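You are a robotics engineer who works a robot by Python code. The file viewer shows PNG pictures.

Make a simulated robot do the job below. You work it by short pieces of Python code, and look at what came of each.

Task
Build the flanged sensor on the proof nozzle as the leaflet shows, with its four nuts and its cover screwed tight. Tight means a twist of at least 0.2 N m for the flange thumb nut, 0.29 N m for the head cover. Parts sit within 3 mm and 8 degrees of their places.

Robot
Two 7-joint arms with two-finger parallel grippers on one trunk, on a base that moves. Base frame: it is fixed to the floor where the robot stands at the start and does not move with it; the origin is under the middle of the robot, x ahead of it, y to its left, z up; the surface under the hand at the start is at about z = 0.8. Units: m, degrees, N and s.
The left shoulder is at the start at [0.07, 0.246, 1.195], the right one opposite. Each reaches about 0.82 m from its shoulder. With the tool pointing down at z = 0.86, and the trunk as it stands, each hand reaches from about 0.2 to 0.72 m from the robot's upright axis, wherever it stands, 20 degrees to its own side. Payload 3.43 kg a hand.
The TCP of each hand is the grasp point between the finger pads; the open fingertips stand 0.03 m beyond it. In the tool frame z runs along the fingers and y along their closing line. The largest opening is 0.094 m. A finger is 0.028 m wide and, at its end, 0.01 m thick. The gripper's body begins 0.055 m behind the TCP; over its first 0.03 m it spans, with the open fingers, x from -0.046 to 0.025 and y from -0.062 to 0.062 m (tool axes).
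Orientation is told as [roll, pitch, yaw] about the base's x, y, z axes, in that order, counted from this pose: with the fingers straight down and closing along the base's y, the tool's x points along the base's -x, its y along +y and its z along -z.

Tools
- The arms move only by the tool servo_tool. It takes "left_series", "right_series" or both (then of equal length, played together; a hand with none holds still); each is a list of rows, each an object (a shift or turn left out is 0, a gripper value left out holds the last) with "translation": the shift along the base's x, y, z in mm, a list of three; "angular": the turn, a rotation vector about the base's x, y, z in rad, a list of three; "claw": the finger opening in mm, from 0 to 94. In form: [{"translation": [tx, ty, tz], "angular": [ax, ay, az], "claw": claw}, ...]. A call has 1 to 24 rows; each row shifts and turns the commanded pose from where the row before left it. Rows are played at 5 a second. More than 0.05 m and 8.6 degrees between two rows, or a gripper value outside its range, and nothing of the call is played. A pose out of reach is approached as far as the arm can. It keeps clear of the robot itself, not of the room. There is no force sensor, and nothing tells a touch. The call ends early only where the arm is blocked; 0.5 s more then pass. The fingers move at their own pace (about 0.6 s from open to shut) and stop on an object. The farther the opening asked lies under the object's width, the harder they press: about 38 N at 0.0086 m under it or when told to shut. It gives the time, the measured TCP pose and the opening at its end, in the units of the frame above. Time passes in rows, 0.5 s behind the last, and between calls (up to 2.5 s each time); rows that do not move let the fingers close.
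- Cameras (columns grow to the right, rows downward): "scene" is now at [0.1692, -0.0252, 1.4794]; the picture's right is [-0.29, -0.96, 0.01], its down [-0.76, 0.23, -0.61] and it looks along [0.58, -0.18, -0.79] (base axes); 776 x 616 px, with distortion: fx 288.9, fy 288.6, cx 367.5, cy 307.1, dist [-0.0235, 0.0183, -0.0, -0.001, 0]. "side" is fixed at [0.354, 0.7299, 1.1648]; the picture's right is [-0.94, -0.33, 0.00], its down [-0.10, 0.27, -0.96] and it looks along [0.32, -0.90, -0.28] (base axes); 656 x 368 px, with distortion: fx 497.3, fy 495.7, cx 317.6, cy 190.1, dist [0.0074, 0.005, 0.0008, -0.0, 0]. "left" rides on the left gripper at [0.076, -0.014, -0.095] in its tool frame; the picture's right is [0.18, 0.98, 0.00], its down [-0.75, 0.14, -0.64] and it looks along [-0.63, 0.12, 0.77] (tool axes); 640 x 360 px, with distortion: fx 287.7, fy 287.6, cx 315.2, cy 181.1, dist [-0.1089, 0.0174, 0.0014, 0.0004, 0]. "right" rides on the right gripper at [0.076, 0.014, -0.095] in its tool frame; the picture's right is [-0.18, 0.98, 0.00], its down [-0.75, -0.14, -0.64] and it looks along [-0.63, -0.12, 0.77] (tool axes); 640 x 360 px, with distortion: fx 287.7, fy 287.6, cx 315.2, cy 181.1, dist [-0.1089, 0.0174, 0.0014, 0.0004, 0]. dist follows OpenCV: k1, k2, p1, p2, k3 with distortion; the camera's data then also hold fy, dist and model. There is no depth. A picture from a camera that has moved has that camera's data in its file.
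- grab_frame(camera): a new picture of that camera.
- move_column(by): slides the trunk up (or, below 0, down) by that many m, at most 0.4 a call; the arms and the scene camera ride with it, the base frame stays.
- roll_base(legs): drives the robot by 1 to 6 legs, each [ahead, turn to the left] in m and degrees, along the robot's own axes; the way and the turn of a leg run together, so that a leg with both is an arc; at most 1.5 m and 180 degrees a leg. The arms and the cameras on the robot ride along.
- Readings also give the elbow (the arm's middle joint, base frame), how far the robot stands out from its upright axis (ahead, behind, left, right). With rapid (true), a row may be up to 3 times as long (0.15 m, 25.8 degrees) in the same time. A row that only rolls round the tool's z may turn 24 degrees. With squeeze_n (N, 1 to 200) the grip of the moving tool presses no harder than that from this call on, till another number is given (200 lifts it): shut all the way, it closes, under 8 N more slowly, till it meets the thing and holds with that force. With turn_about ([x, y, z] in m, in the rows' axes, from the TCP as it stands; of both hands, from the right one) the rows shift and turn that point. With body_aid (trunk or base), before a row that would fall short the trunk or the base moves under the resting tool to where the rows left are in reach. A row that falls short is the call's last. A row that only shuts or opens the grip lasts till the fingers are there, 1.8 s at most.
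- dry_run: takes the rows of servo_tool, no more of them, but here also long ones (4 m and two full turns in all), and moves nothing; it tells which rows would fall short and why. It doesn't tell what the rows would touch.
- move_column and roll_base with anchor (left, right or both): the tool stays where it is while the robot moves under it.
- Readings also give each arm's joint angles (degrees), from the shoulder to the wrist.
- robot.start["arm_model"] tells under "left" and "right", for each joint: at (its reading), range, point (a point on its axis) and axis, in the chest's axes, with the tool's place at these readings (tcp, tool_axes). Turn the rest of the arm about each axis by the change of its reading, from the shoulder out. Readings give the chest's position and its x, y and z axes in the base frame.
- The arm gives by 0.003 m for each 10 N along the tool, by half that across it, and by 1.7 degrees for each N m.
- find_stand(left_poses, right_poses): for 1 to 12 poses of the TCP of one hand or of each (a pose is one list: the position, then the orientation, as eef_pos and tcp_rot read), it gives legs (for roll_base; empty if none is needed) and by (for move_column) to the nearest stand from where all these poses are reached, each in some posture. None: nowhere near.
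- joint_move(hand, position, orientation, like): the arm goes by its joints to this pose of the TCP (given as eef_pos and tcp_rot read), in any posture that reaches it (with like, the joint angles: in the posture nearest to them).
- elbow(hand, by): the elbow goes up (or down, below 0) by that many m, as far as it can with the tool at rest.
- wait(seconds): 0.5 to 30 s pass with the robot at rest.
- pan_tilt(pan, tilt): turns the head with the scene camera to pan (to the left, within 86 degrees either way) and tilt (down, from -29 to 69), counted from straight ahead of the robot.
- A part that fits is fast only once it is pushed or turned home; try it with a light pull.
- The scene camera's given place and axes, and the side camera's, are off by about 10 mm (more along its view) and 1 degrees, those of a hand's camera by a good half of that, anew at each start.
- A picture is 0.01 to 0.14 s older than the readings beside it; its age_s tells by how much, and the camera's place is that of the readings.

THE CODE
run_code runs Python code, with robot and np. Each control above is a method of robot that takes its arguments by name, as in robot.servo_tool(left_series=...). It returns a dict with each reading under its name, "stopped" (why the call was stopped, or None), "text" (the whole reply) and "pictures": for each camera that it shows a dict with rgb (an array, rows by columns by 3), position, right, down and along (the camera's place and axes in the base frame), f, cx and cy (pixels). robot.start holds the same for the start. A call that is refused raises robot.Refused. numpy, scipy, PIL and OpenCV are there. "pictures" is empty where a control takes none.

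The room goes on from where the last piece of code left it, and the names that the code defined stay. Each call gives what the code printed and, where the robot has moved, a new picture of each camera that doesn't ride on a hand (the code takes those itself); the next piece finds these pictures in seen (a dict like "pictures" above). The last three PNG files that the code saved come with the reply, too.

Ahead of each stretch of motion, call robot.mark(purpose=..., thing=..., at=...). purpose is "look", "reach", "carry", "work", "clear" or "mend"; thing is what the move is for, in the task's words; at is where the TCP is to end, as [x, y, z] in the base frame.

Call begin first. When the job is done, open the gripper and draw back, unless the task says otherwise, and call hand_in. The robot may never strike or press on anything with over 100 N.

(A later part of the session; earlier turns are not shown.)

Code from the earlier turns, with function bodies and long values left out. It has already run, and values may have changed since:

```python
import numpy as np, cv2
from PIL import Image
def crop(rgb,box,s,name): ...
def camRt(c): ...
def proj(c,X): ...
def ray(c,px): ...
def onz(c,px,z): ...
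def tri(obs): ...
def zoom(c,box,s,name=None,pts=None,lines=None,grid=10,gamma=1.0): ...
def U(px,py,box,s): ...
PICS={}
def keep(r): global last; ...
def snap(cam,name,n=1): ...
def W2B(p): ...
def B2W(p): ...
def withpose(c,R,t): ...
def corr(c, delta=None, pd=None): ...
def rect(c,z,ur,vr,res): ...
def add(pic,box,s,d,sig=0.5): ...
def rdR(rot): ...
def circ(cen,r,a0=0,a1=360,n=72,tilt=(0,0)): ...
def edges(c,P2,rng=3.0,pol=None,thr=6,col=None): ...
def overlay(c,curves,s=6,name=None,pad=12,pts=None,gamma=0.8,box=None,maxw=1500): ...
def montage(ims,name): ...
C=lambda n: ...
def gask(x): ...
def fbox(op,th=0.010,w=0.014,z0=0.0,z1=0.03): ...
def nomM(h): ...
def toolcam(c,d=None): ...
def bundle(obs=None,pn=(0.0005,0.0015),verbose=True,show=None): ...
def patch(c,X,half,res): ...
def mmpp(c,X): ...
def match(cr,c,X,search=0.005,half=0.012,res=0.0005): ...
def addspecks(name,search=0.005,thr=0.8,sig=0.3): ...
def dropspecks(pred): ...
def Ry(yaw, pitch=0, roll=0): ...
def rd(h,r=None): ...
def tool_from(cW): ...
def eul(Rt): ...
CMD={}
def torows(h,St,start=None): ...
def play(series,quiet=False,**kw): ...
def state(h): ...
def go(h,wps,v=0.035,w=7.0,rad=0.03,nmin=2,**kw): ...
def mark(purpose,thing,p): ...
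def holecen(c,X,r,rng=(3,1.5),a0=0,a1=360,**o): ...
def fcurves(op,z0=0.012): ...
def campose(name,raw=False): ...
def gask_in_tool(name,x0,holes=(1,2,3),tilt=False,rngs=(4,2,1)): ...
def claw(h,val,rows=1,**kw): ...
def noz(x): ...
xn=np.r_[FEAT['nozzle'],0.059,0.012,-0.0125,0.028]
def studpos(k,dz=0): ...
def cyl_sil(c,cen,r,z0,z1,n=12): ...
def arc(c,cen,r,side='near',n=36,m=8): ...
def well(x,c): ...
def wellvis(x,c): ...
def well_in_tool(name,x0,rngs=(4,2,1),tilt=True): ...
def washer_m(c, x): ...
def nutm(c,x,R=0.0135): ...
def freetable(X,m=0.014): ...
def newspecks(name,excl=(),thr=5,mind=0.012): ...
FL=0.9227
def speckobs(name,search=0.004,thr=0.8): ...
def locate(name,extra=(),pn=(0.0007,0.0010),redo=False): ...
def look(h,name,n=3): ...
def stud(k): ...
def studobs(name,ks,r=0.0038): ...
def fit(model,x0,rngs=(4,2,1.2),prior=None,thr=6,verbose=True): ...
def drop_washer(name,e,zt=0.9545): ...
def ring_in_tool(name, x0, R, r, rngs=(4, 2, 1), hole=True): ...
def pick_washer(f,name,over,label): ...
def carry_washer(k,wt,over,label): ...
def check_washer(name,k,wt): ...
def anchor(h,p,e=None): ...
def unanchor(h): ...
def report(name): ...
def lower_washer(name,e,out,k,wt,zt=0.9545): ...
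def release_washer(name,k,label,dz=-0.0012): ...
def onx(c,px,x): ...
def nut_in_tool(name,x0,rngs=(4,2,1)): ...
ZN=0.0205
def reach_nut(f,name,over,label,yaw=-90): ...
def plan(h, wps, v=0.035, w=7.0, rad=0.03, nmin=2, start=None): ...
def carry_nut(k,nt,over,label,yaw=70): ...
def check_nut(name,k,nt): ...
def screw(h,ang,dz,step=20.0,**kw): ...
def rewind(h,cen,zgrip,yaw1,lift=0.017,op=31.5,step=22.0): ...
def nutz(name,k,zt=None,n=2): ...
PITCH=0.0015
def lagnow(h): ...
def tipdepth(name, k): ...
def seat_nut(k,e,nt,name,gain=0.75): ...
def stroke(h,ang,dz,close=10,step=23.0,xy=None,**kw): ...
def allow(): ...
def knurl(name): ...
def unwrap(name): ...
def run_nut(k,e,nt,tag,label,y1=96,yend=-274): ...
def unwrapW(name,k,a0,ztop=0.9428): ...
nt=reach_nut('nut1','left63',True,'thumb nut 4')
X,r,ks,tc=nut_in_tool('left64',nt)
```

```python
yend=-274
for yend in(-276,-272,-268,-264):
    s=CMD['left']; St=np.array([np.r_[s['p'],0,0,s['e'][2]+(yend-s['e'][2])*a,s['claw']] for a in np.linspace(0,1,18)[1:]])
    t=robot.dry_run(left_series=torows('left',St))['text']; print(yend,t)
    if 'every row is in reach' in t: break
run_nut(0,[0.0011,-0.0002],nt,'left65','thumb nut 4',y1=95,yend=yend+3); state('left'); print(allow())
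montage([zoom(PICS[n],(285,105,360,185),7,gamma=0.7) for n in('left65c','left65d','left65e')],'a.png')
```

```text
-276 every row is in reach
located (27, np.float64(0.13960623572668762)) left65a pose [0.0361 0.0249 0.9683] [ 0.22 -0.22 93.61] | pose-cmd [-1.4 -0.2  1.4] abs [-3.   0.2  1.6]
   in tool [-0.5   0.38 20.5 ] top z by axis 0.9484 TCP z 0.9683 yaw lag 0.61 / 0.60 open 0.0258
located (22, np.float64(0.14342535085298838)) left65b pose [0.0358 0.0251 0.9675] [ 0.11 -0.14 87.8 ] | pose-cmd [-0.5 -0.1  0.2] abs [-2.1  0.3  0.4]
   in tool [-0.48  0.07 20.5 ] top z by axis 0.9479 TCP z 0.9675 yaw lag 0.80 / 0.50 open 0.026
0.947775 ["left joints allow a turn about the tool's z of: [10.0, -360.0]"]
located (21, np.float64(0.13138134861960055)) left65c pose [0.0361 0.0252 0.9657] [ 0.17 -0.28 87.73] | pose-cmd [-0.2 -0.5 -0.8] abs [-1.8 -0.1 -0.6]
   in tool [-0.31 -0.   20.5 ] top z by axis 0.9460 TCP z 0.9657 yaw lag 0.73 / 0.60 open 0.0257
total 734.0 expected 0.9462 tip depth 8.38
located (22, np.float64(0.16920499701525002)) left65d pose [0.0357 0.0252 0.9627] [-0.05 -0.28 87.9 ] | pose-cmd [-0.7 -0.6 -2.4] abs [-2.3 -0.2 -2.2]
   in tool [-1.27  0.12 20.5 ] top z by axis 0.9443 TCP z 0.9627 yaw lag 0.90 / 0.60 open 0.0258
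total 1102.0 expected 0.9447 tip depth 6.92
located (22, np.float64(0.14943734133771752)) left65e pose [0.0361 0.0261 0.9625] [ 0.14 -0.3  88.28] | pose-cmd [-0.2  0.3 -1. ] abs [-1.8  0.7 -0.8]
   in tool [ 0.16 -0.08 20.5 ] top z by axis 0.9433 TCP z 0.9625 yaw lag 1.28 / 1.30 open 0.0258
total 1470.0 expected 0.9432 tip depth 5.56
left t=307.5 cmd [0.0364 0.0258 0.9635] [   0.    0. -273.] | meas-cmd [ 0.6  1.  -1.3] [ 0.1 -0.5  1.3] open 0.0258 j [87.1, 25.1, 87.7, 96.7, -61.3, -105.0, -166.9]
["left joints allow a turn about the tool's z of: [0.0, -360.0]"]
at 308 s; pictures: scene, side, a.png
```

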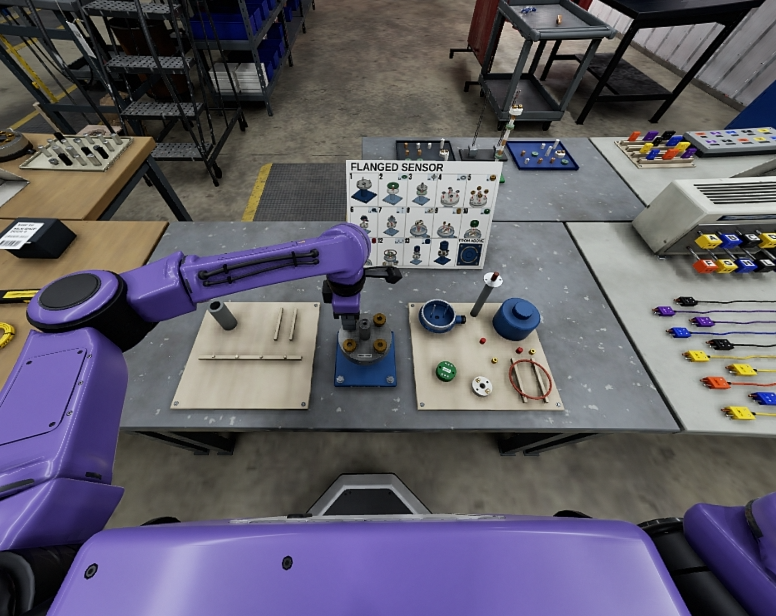

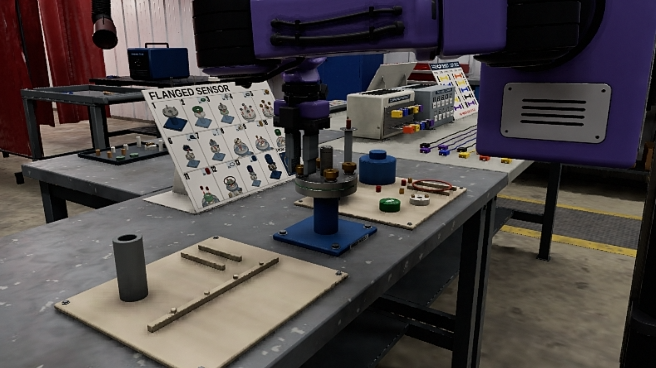

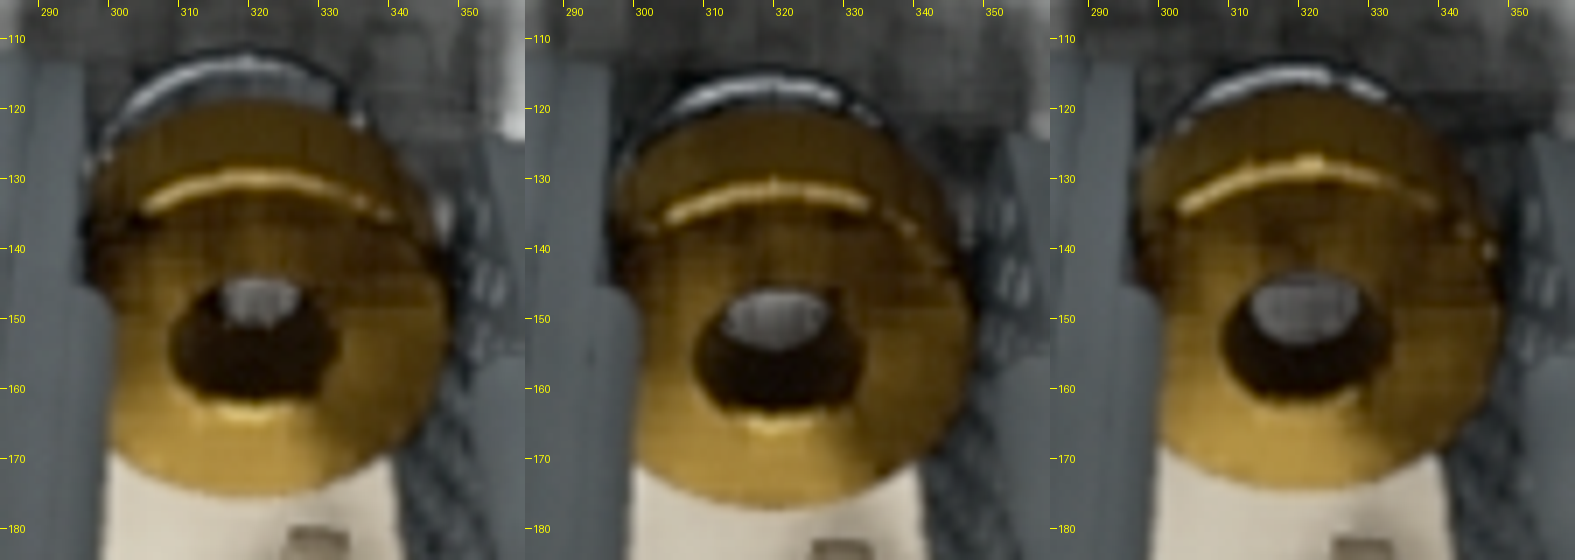

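```python
nutz('left66',0,n=8)
claw('left',31,quiet=True)
go('left',[dict(yaw=-264)],w=6,quiet=True)
stroke('left',-9,0,close=0,step=4); nutz('left67',0,n=8); print(tipdepth('left66',0),tipdepth('left67',0))
Image.fromarray(np.vstack([unwrapW(n,0,-92) for n in('left66','left67')])).resize((1440,440)).save('a.png')
montage([zoom(PICS[n],(285,105,360,185),10,gamma=0.5) for n in('left66','left67')],'b.png')
```

```text
located (22, np.float64(0.14956068055605626)) left66 pose [0.0361 0.0261 0.9625] [ 0.14 -0.3  88.28] | pose-cmd [-0.2  0.3 -1. ] abs [-1.8  0.7 -0.8]
   in tool [ 0.16 -0.08 20.5 ] top z by axis 0.9433 TCP z 0.9625 yaw lag 1.28 / 1.30 open 0.0258
located (22, np.float64(0.16241005914838752)) left67 pose [0.036  0.0254 0.9622] [ 0.3  -0.13 88.49] | pose-cmd [-0.4 -0.4 -1.3] abs [-2.   0.  -1.1]
   in tool [-0.86  0.03 20.5 ] top z by axis 0.9434 TCP z 0.9622 yaw lag 1.49 / 1.40 open 0.0259
0.005560096923810462 0.00545334198038181
at 311 s; pictures: scene, side, a.png, b.png
```

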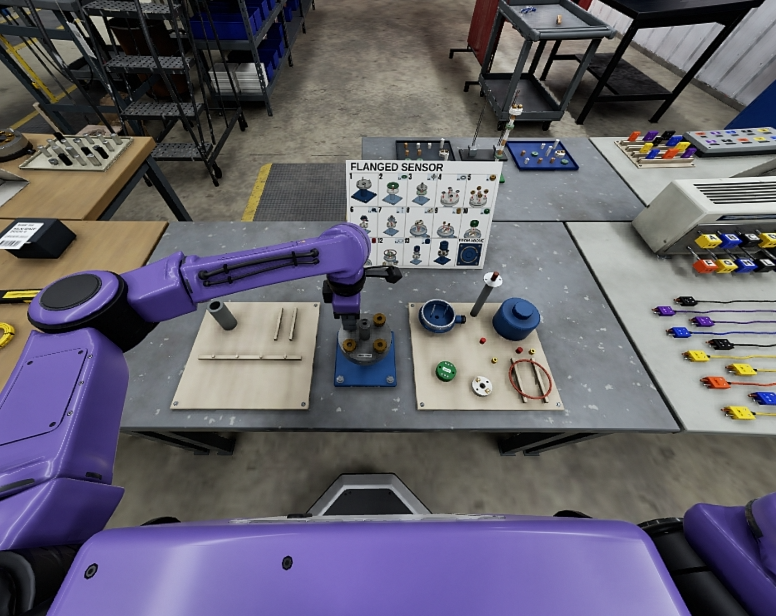

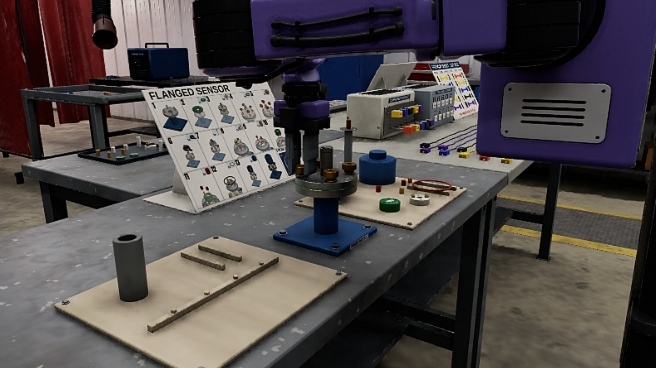

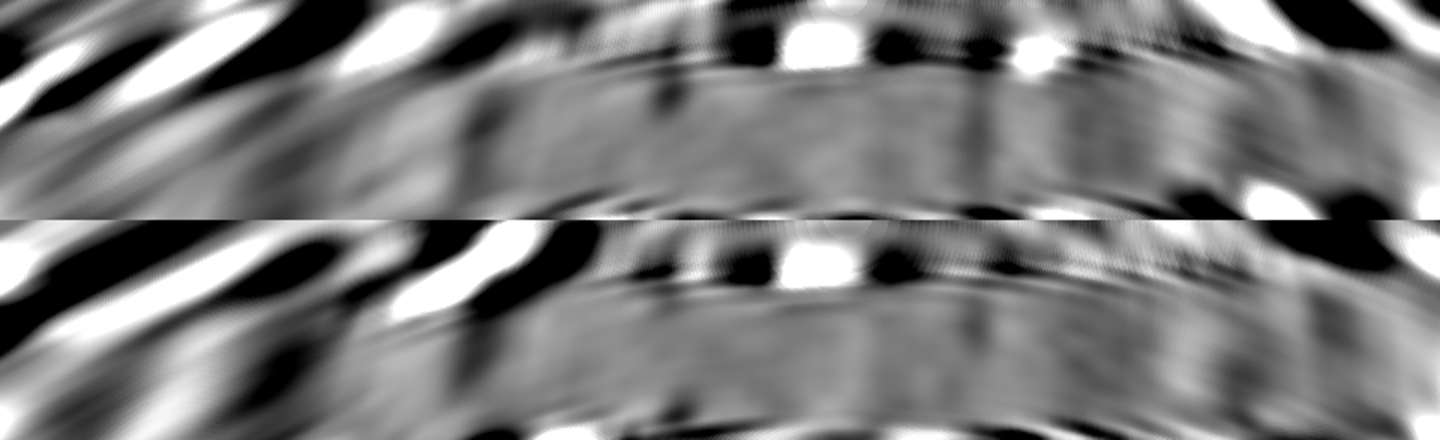

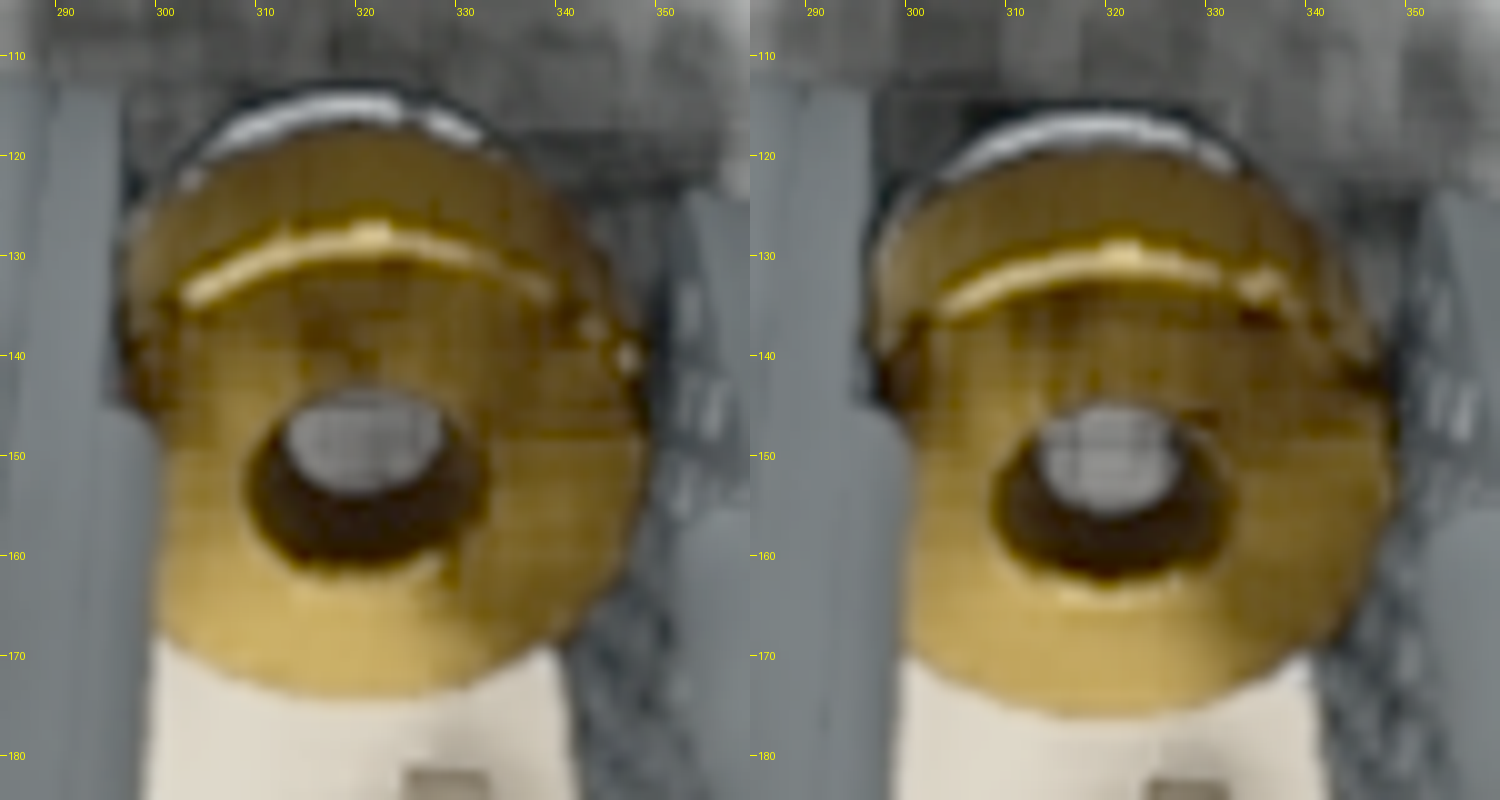

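```python
# leaflet plane from its corners
cS=C('scene1'); cD=C('side1')
TLs,TRs,BRs,BLs=[U(a,b,(342,155),8) for a,b in((27,40),(1262,58),(1127,912),(50,895))]
BL=tri([(cS,BLs),(cD,U(400,863,(130,70),6))])[0]; TL=tri([(cS,TLs),(cD,U(70,122,(130,70),6))])[0]
TR=tri([(cS,U(1248,56,(342,155),8)),(cD,U(812,55,(130,70),6))])[0]; BR=tri([(cS,BRs),(cD,U(1070,618,(130,70),6))])[0]
print(BL,TL,TR,BR)
def leaf(name,box=(0,1,0,1),res=0.0003):
    c=C(name); ex=(BR-BL+TR-TL)/2; ey=(BL-TL+BR-TR)/2
    a=np.arange(box[0],box[1],res/np.linalg.norm(ex)); b=np.arange(box[2],box[3],res/np.linalg.norm(ey)); A,B=np.meshgrid(a,b)
    Q=TL+A.reshape(-1,1)*ex+B.reshape(-1,1)*ey
    R,t=camRt(c); Y=(Q-t)@R.T; ok=(Y[:,2]>0.01)&((Y[:,0]**2+Y[:,1]**2)<3.2*Y[:,2]**2); q=proj(c,Q).astype(np.float32); q[~ok]=-50
    return cv2.remap(c['rgb'],q[:,0].reshape(A.shape),q[:,1].reshape(A.shape),cv2.INTER_CUBIC)
ns=['left0','left1','left2','left3','left6','left7','left11','left12','left13']
Image.fromarray(np.vstack([np.hstack([leaf(n,res=0.0008) for n in ns[i:i+3]]) for i in(0,3,6)])).save('a.png')
```

```text
[0.3104 0.0452 0.8025] [0.4576 0.0424 1.0638] [ 0.4375 -0.3609  1.0663] [ 0.2981 -0.3736  0.8048]
at 311 s; pictures: a.png
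```

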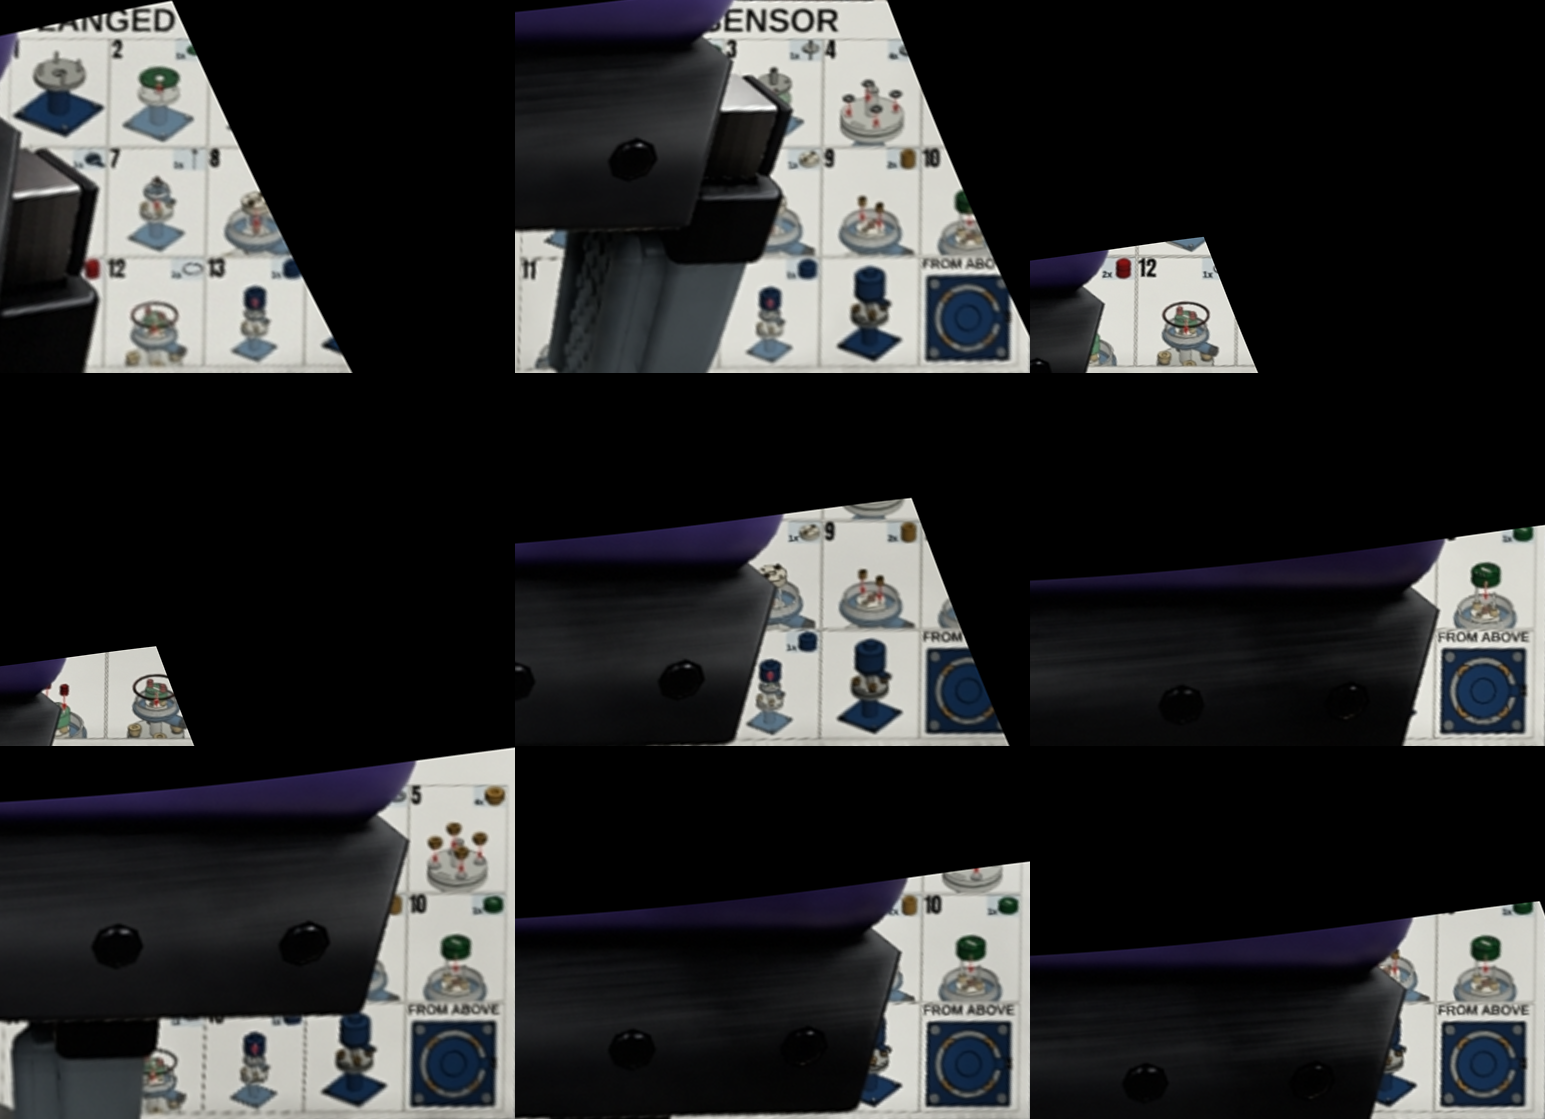

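```python
r_=0.00018
A=[leaf('left0',(0.2,0.6,0.38,0.70),r_),leaf('left6',(0.58,0.80,0.38,0.70),r_),leaf('left7',(0.78,1.0,0.38,0.70),r_)]
B=[leaf('left3',(0.1,0.35,0.68,1.0),r_),leaf('left2',(0.2,0.42,0.68,1.0),r_),leaf('left6',(0.58,0.80,0.68,1.0),r_),leaf('left7',(0.78,1.0,0.68,1.0),r_)]
montage([Image.fromarray(a) for a in A],'a.png'); montage([Image.fromarray(a) for a in B],'b.png')
montage([zoom(PICS['left7'],(55,95,200,200),6,gamma=0.6),zoom(PICS['left11'],(0,45,205,180),4.5,gamma=0.6)],'c.png')
```

```text
at 311 s; pictures: a.png, c.png
```

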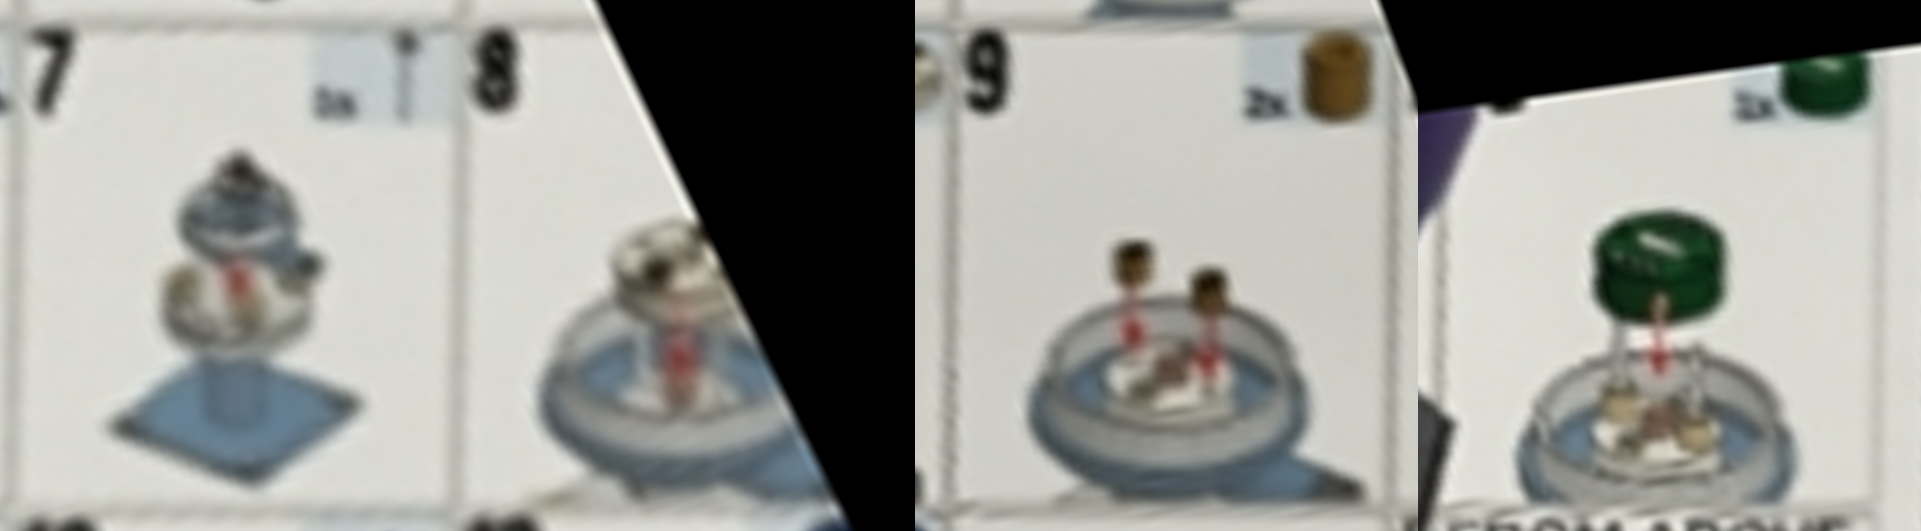

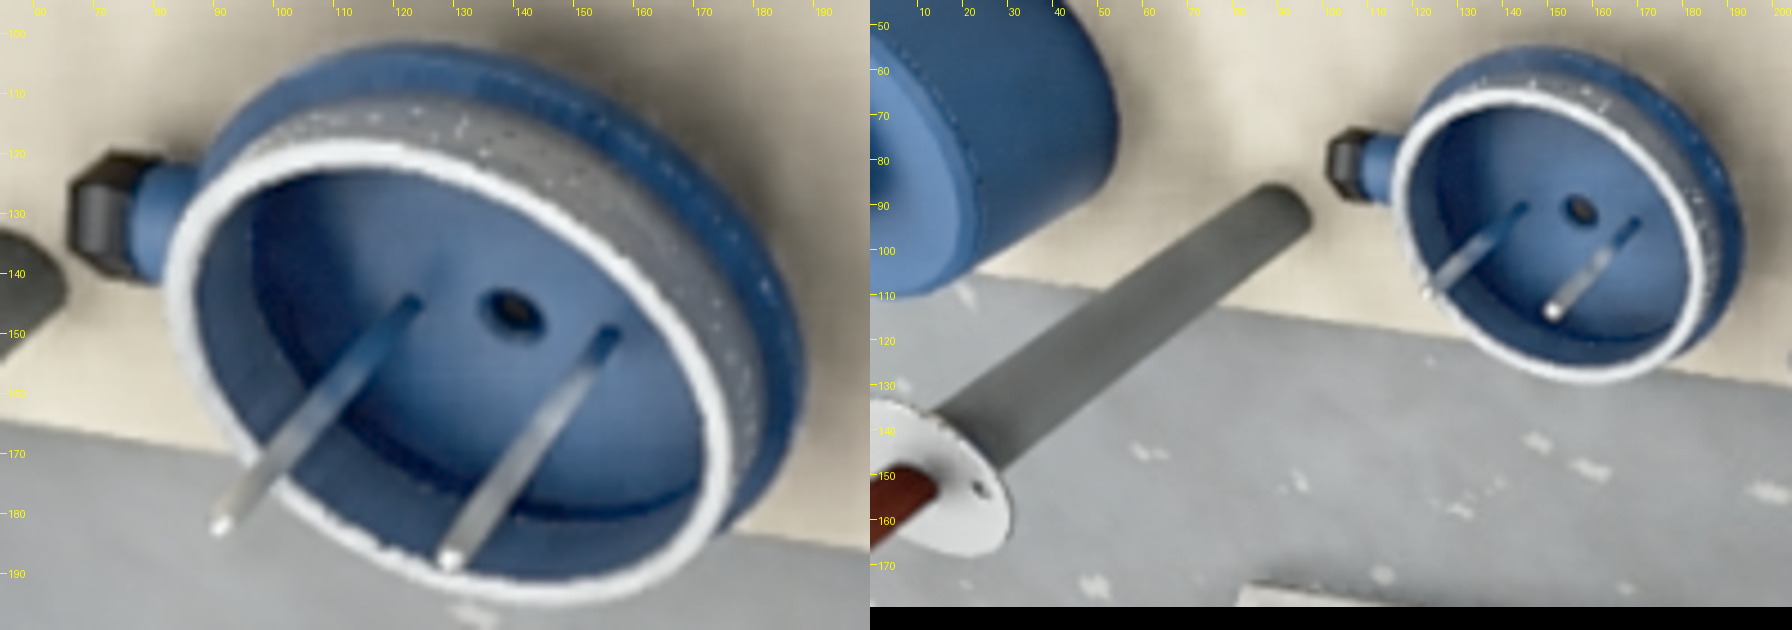

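```python
montage([Image.fromarray(a).resize((a.shape[1]*3//4,a.shape[0]*3//4)) for a in B],'b.png')
c7,c11=C('left7'),C('left11')
def u7(a,b): return U(a,b,(55,95),6)
def u11(a,b): return U(a-870,b,(0,45),4.5)
for k,o in dict(hole=[(c7,u7(513,316)),(c11,u11(1581,211)),(C('scene1'),U(997,206,(160,260),3.6))],postRtop=[(c7,u7(220,526)),(c11,u11(1429,293)),(C('side1'),(336.3,164.5))],postLtop=[(c7,u7(451,559)),(c11,u11(1554,312)),(C('side1'),(328.8,166.5))],
    postRbot=[(c7,u7(414,303)),(c11,u11(1523,207))],postLbot=[(c7,u7(611,334)),(c11,u11(1636,223))],cond=[(c7,u7(70,215)),(c11,u11(1328,163))]).items(): print(k,*tri(o))
hs=[C(n) for n in('left7','left11','left12','left1','scene1','right1')]
x=fit(lambda x:[(c,k,o) for c in hs for k,o in((circ(x[:3],x[3]),dict(pol=-1)),(circ(x[:3],x[4]),dict(pol=1)))],[0.128,-0.2025,0.862,0.041,0.037],rngs=(8,5,3,1.5)); print(x); xh=x
montage([overlay(c,[circ(x[:3],x[3]),circ(x[:3],x[4])],5,pad=25) for c in hs[:3]],'a.png')
```

```text
hole [ 0.1067 -0.1976  0.83  ] [[-0.2, -0.3], [-0.1, 0.4], [-0.1, 0.1]]
postRtop [ 0.1065 -0.2137  0.8867] [[-0.0, -0.2], [-0.1, -0.1], [-0.1, -0.1]]
postLtop [ 0.1056 -0.1795  0.8887] [[-0.4, 0.8], [0.1, -0.4], [-0.0, 0.1]]
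postRbot [ 0.1077 -0.2149  0.8292] [[-0.3, -0.1], [0.2, 0.1]]
postLbot [ 0.1071 -0.1808  0.8309] [[-0.1, -0.0], [0.1, 0.0]]
cond [ 0.1047 -0.2775  0.8226] [[0.2, 0.1], [-0.1, -0.1]]
fit n [7, 4, 8, 8, 6, 9, 9, 8, 11, 10, 16, 20] med|r| 0.64
[ 0.1357 -0.2113  0.8481  0.0455  0.0391]
at 311 s; pictures: b.png, a.png
```

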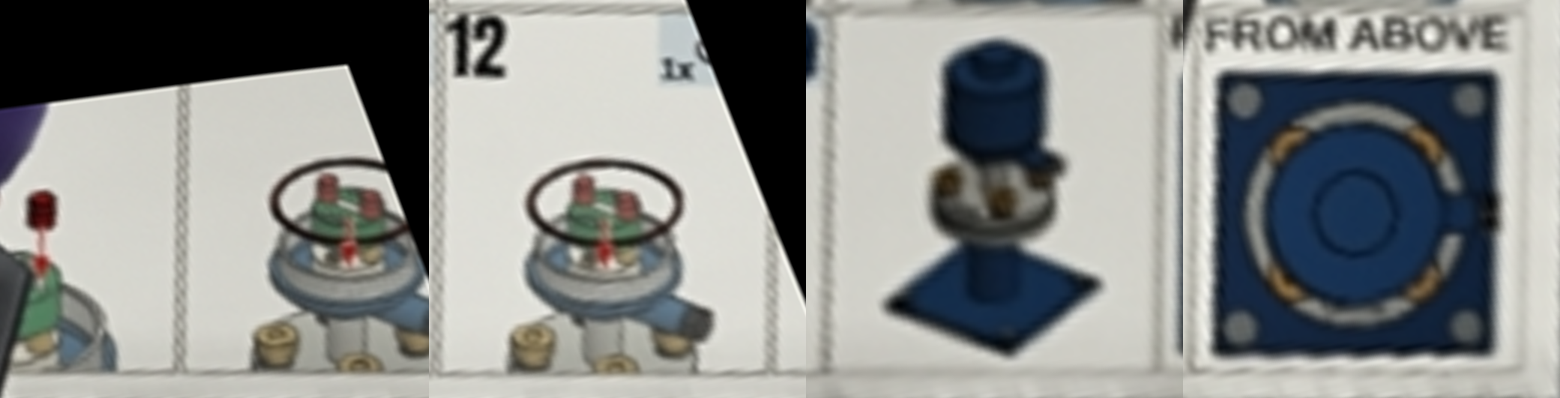

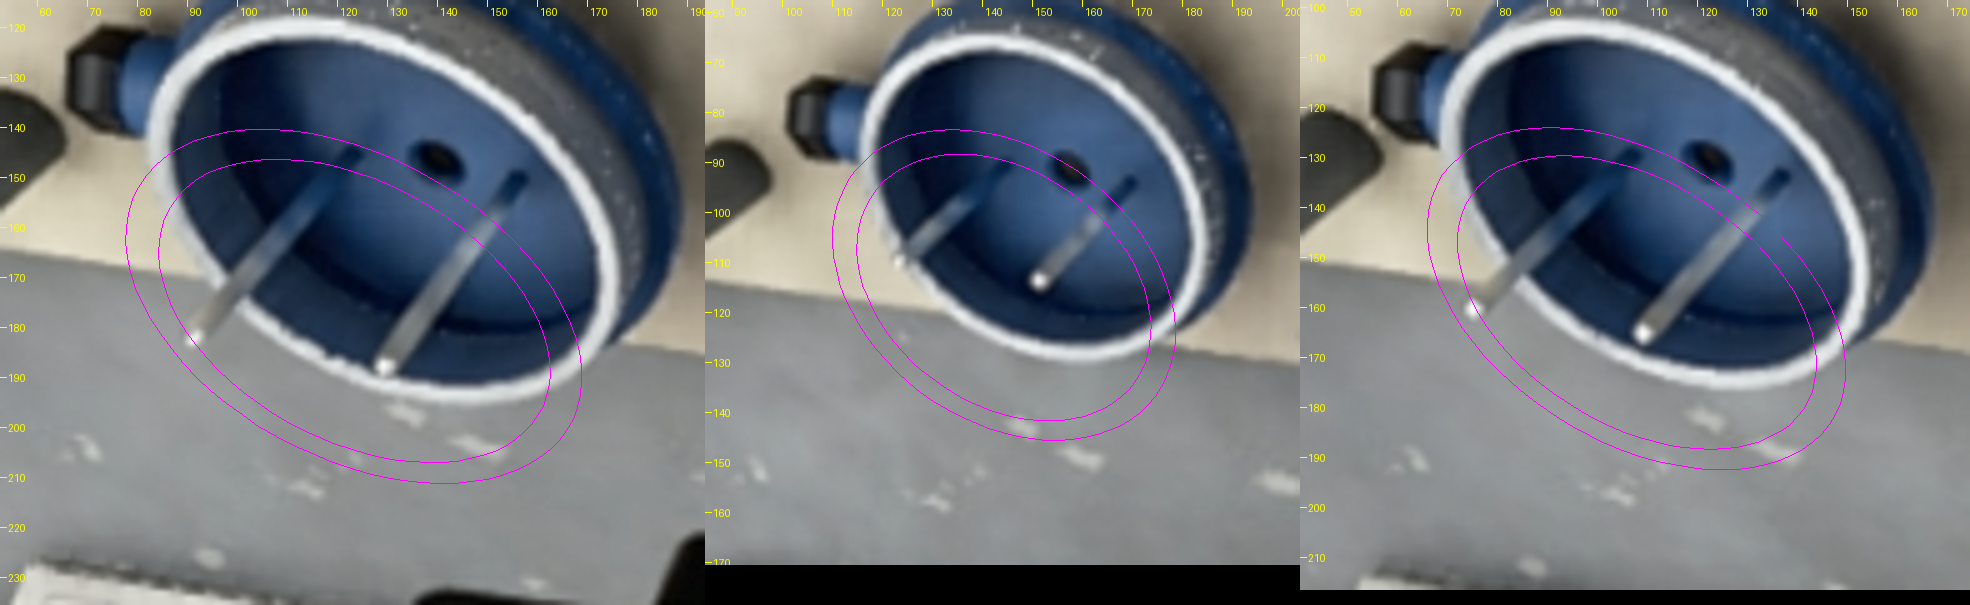

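```python
x=fit(lambda x:[(c,k,o) for c in hs for k,o in((circ(x[:3],x[3]),dict(pol=-1)),(circ(x[:3],x[4]),dict(pol=1)))],[0.1067,-0.1976,0.848,0.042,0.038],rngs=(5,3,1.5)); print(x); xh=x
y=fit(lambda y:[(c,arc(c,[xh[0],xh[1],y[0]],y[1],m=25),dict(pol=1)) for c in hs[:4]],[0.826,0.0465],rngs=(5,3,1.5)); print('shoulder low edge',y)
y2=fit(lambda y:[(c,arc(c,[xh[0],xh[1],y[0]],xh[3],m=25),dict(col=(-0.8,0,0.5))) for c in hs[:4]],[0.834],rngs=(4,3,1.5)); print('thread foot',y2)
y3=fit(lambda y:[(c,arc(c,[xh[0],xh[1],y[0]],xh[4],'far',m=25),{}) for c in hs[:3]],[0.830],rngs=(3,1.5),thr=3); print('floor',y3)
def hm(c): return [circ(x[:3],x[3]),circ(x[:3],x[4]),arc(c,[xh[0],xh[1],y[0]],y[1]),arc(c,[xh[0],xh[1],y2[0]],xh[3]),arc(c,[xh[0],xh[1],y3[0]],xh[4],'far'),circ([xh[0],xh[1],y3[0]],0.005)]
montage([overlay(c,hm(c),6,pad=14) for c in (hs[0],hs[3])],'a.png')
montage([overlay(c,hm(c),9,pad=16) for c in (hs[4],hs[5])],'b.png')
zoom(PICS['side0'],(335,110,475,225),10,'c.png',gamma=0.7)
```

```text
fit n [66, 71, 62, 71, 66, 72, 63, 72, 62, 72, 72, 72] med|r| 0.23
[ 0.1071 -0.1976  0.8515  0.0439  0.0399]
fit n [20, 34, 23, 25] med|r| 0.09
shoulder low edge [0.8301 0.0487]
fit n [36, 34, 34, 36] med|r| 0.17
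thread foot [0.8368]
fit n [20, 13, 18] med|r| 0.17
floor [0.83]
at 311 s; pictures: a.png, b.png, c.png
```

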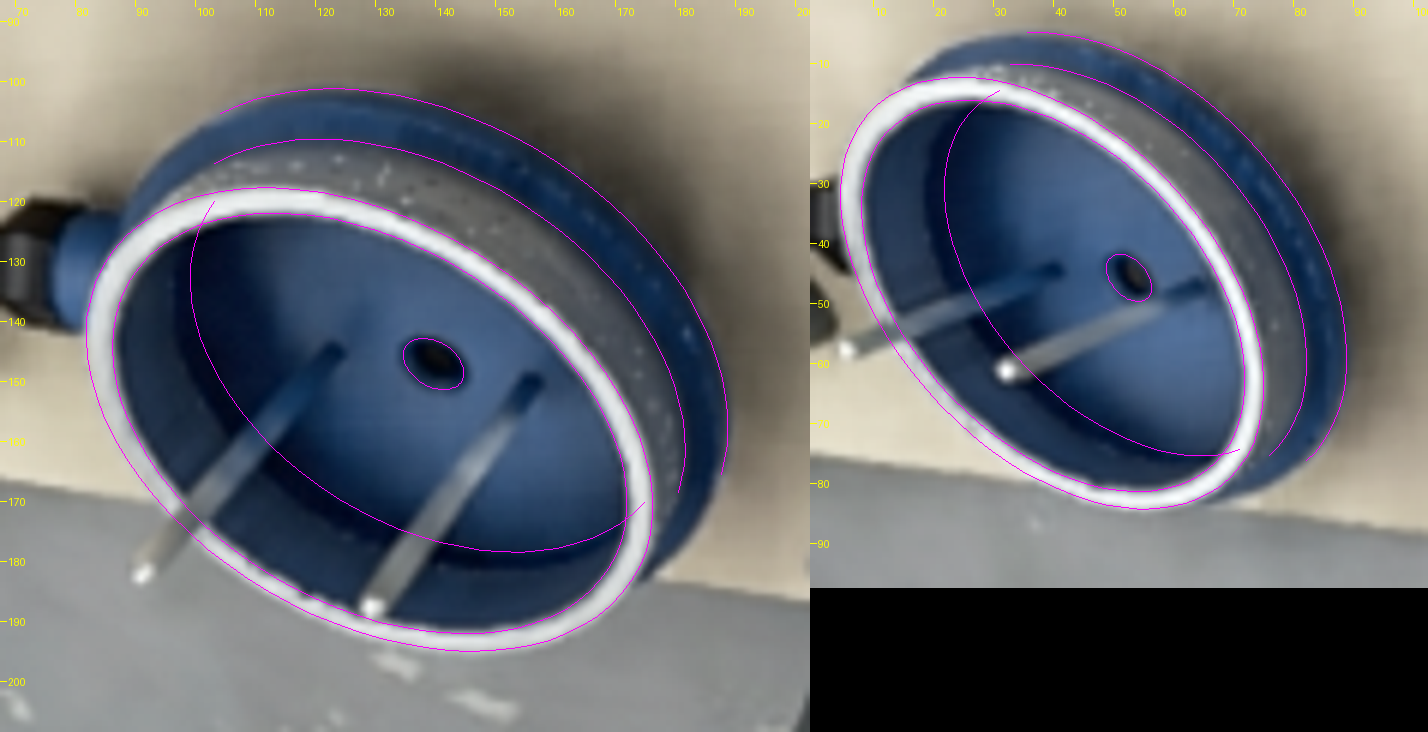

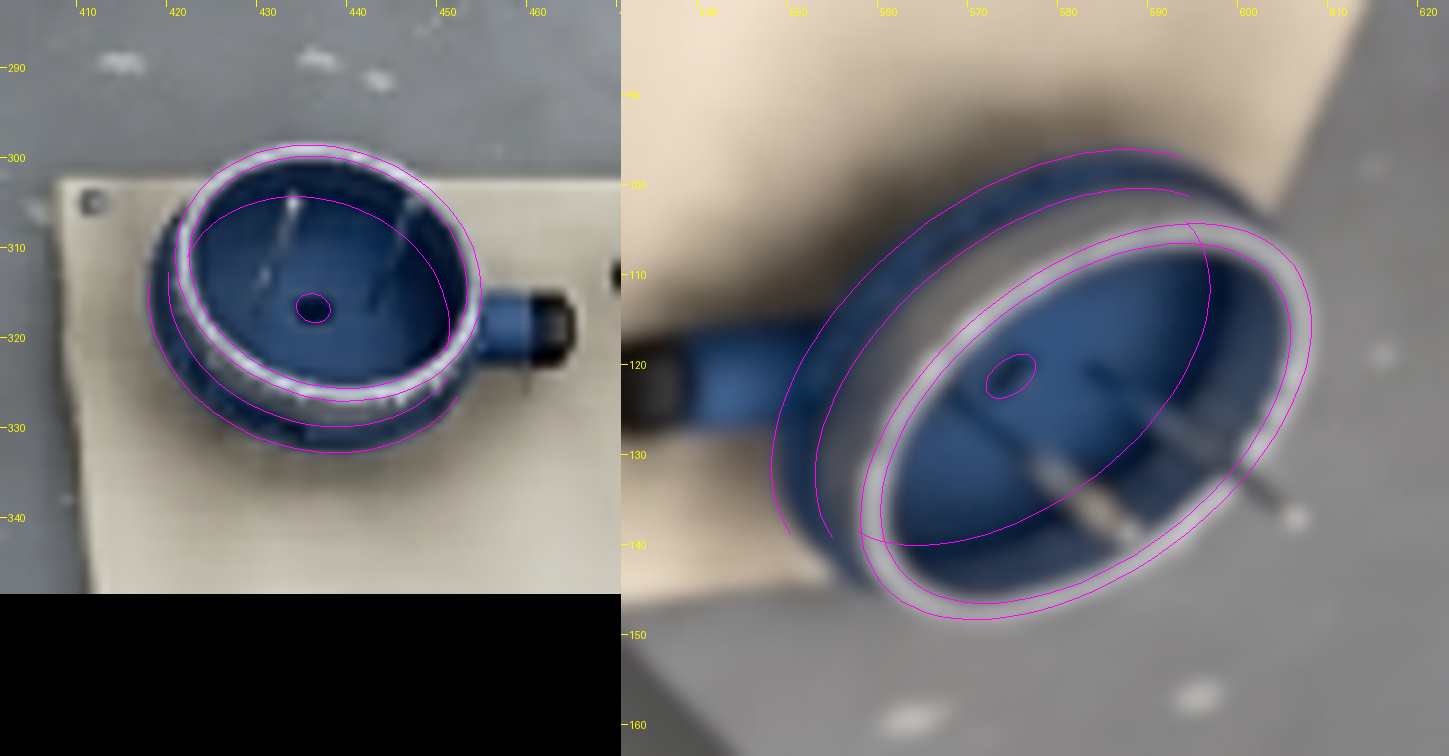

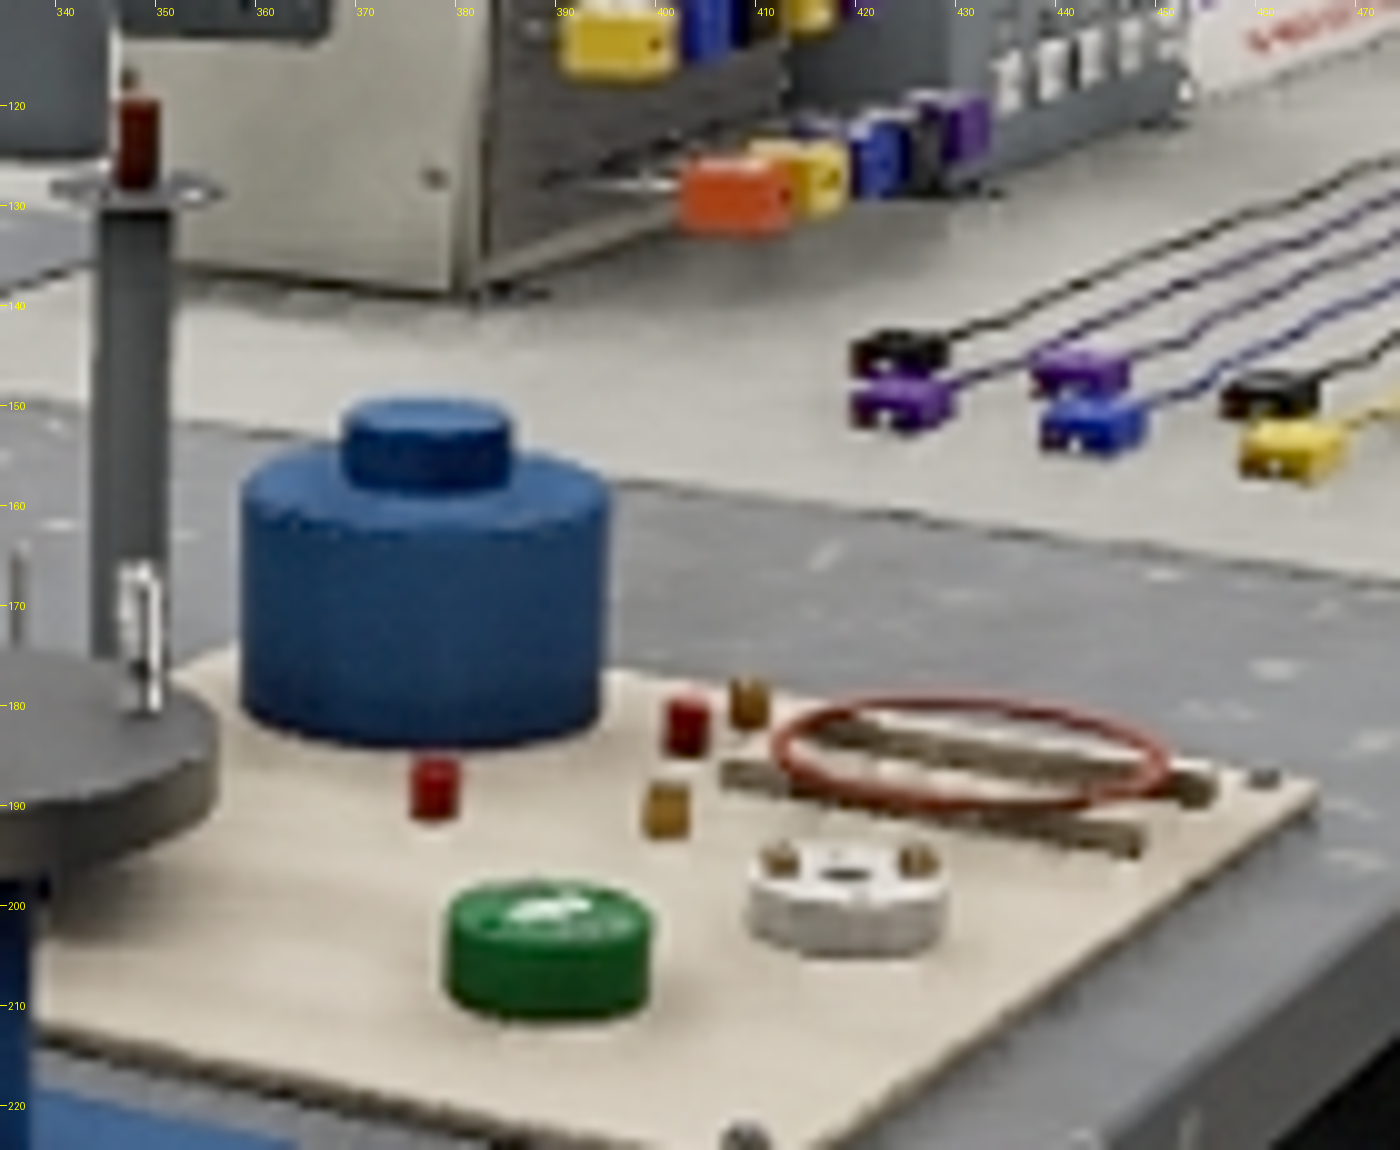

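```python
cS=C('scene1'); cD=C('side1'); cR=C('right1')
print('insert top',tri([(cS,U(1209,48,(160,260),3.6)),(cD,(348.3,119.3)),(cR,U(1130,391,(0,0),2))]))
print('insert plate',tri([(cS,U(1198,71,(160,260),3.6)),(cD,(348.0,128.3)),(cR,U(1114,373,(0,0),2))]))
mark('clear','thumb nut 4',[0.056,0.138,1.10])
claw('left',31.5,quiet=True); nutz('left68',0)
az=np.radians(20); obsP=np.array([0.004+0.155*np.sin(az)+0.010,-0.006+0.155*np.cos(az),1.10])
p0=CMD['left']['p']
SL=plan('left',[dict(d=[0,0,0.07],rad=0.015),dict(p=[0.05,0.10,1.08],yaw=-200,claw=70,rad=0.04),dict(p=obsP,e=[0,-35,-110],claw=94)],v=0.03,w=8)
hp_=np.array([xh[0],xh[1],xh[2]+0.018])
SR=plan('right',[dict(p=[0.04,-0.24,1.09],e=[0,0,0],rad=0.08),dict(p=hp_+[0,0,0.12],rad=0.04),dict(p=hp_+[0,0,0.04],v=0.02)],v=0.03)
print(len(SL),len(SR))
print(robot.dry_run(left_series=torows('left',SL[np.linspace(0,len(SL)-1,20).round().astype(int)]))['text'])
print(robot.dry_run(right_series=torows('right',SR[np.linspace(0,len(SR)-1,20).round().astype(int)]))['text'])
```

```text
insert top (array([ 0.1303, -0.3077,  0.9794]), [[0.3, 0.5], [-0.3, 0.2], [0.4, 0.7]])
insert plate (array([ 0.1303, -0.3075,  0.9578]), [[-0.1, 0.1], [-0.1, -0.2], [-0.2, -0.2]])
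located (22, np.float64(0.16789181732747943)) left68 pose [0.0356 0.0251 0.961 ] [ 0.41 -0.12 87.77] | pose-cmd [-0.7 -0.6 -2.4] abs [-2.3 -0.2 -2.2]
   in tool [-1.75  0.   20.5 ] top z by axis 0.9432 TCP z 0.9610 yaw lag 0.77 / 0.80 open 0.0316
26 25
every row is in reach
every row is in reach
at 312 s; pictures: scene, side
```

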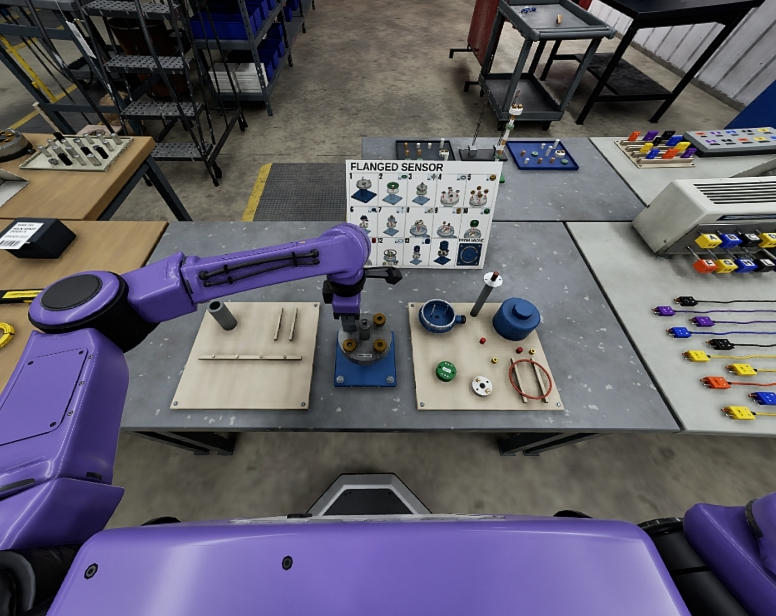

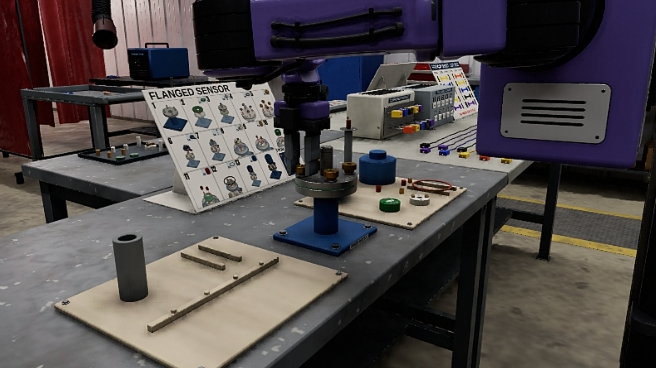

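```python
mark('reach','head',hp_)
play({'left':SL,'right':SR})
cL=look('left','left69'); cR=look('right','right2',4)
overlay(cL,[circ([xn[0],xn[1],FL],0.0585),circ([xn[0],xn[1],FL+0.0548],0.011)],2.3,'a.png',box=(0,0,640,360))
overlay(cR,[circ(xh[:3],xh[3]),circ(xh[:3],xh[4])],2.3,'b.png',box=(0,0,640,360))
```

```text
left t=319.0 cmd [0.067  0.1397 1.1   ] [   0.  -35. -110.] | meas-cmd [ 0.7  1.  -1.3] [-0.4 -0.4  0.8] open 0.0925 j [119.7, 47.0, 61.5, 92.1, -11.1, -86.9, -52.6]
right t=319.0 cmd [ 0.1071 -0.1976  0.9095] [0. 0. 0.] | meas-cmd [-2.1  1.2 -0.6] [0.  0.1 0. ] open 0.0941 j [128.5, -12.9, -2.3, 89.3, 27.1, -44.7, 8.5]
located (29, np.float64(0.13416887512562847)) left69 pose [0.067  0.1411 1.0985] [  -0.33  -35.25 -109.41] | pose-cmd [ 0.   1.5 -1.5] abs [-1.6  1.9 -1.3]
located (16, np.float64(0.17016713872733574)) right2 pose [ 0.1042 -0.1966  0.9092] [-0.15  0.14  0.01] | pose-cmd [-2.9  1.1 -0.3] abs [-2.9  1.1 -0.3]
at 319 s; pictures: scene, side, a.png, b.png
```

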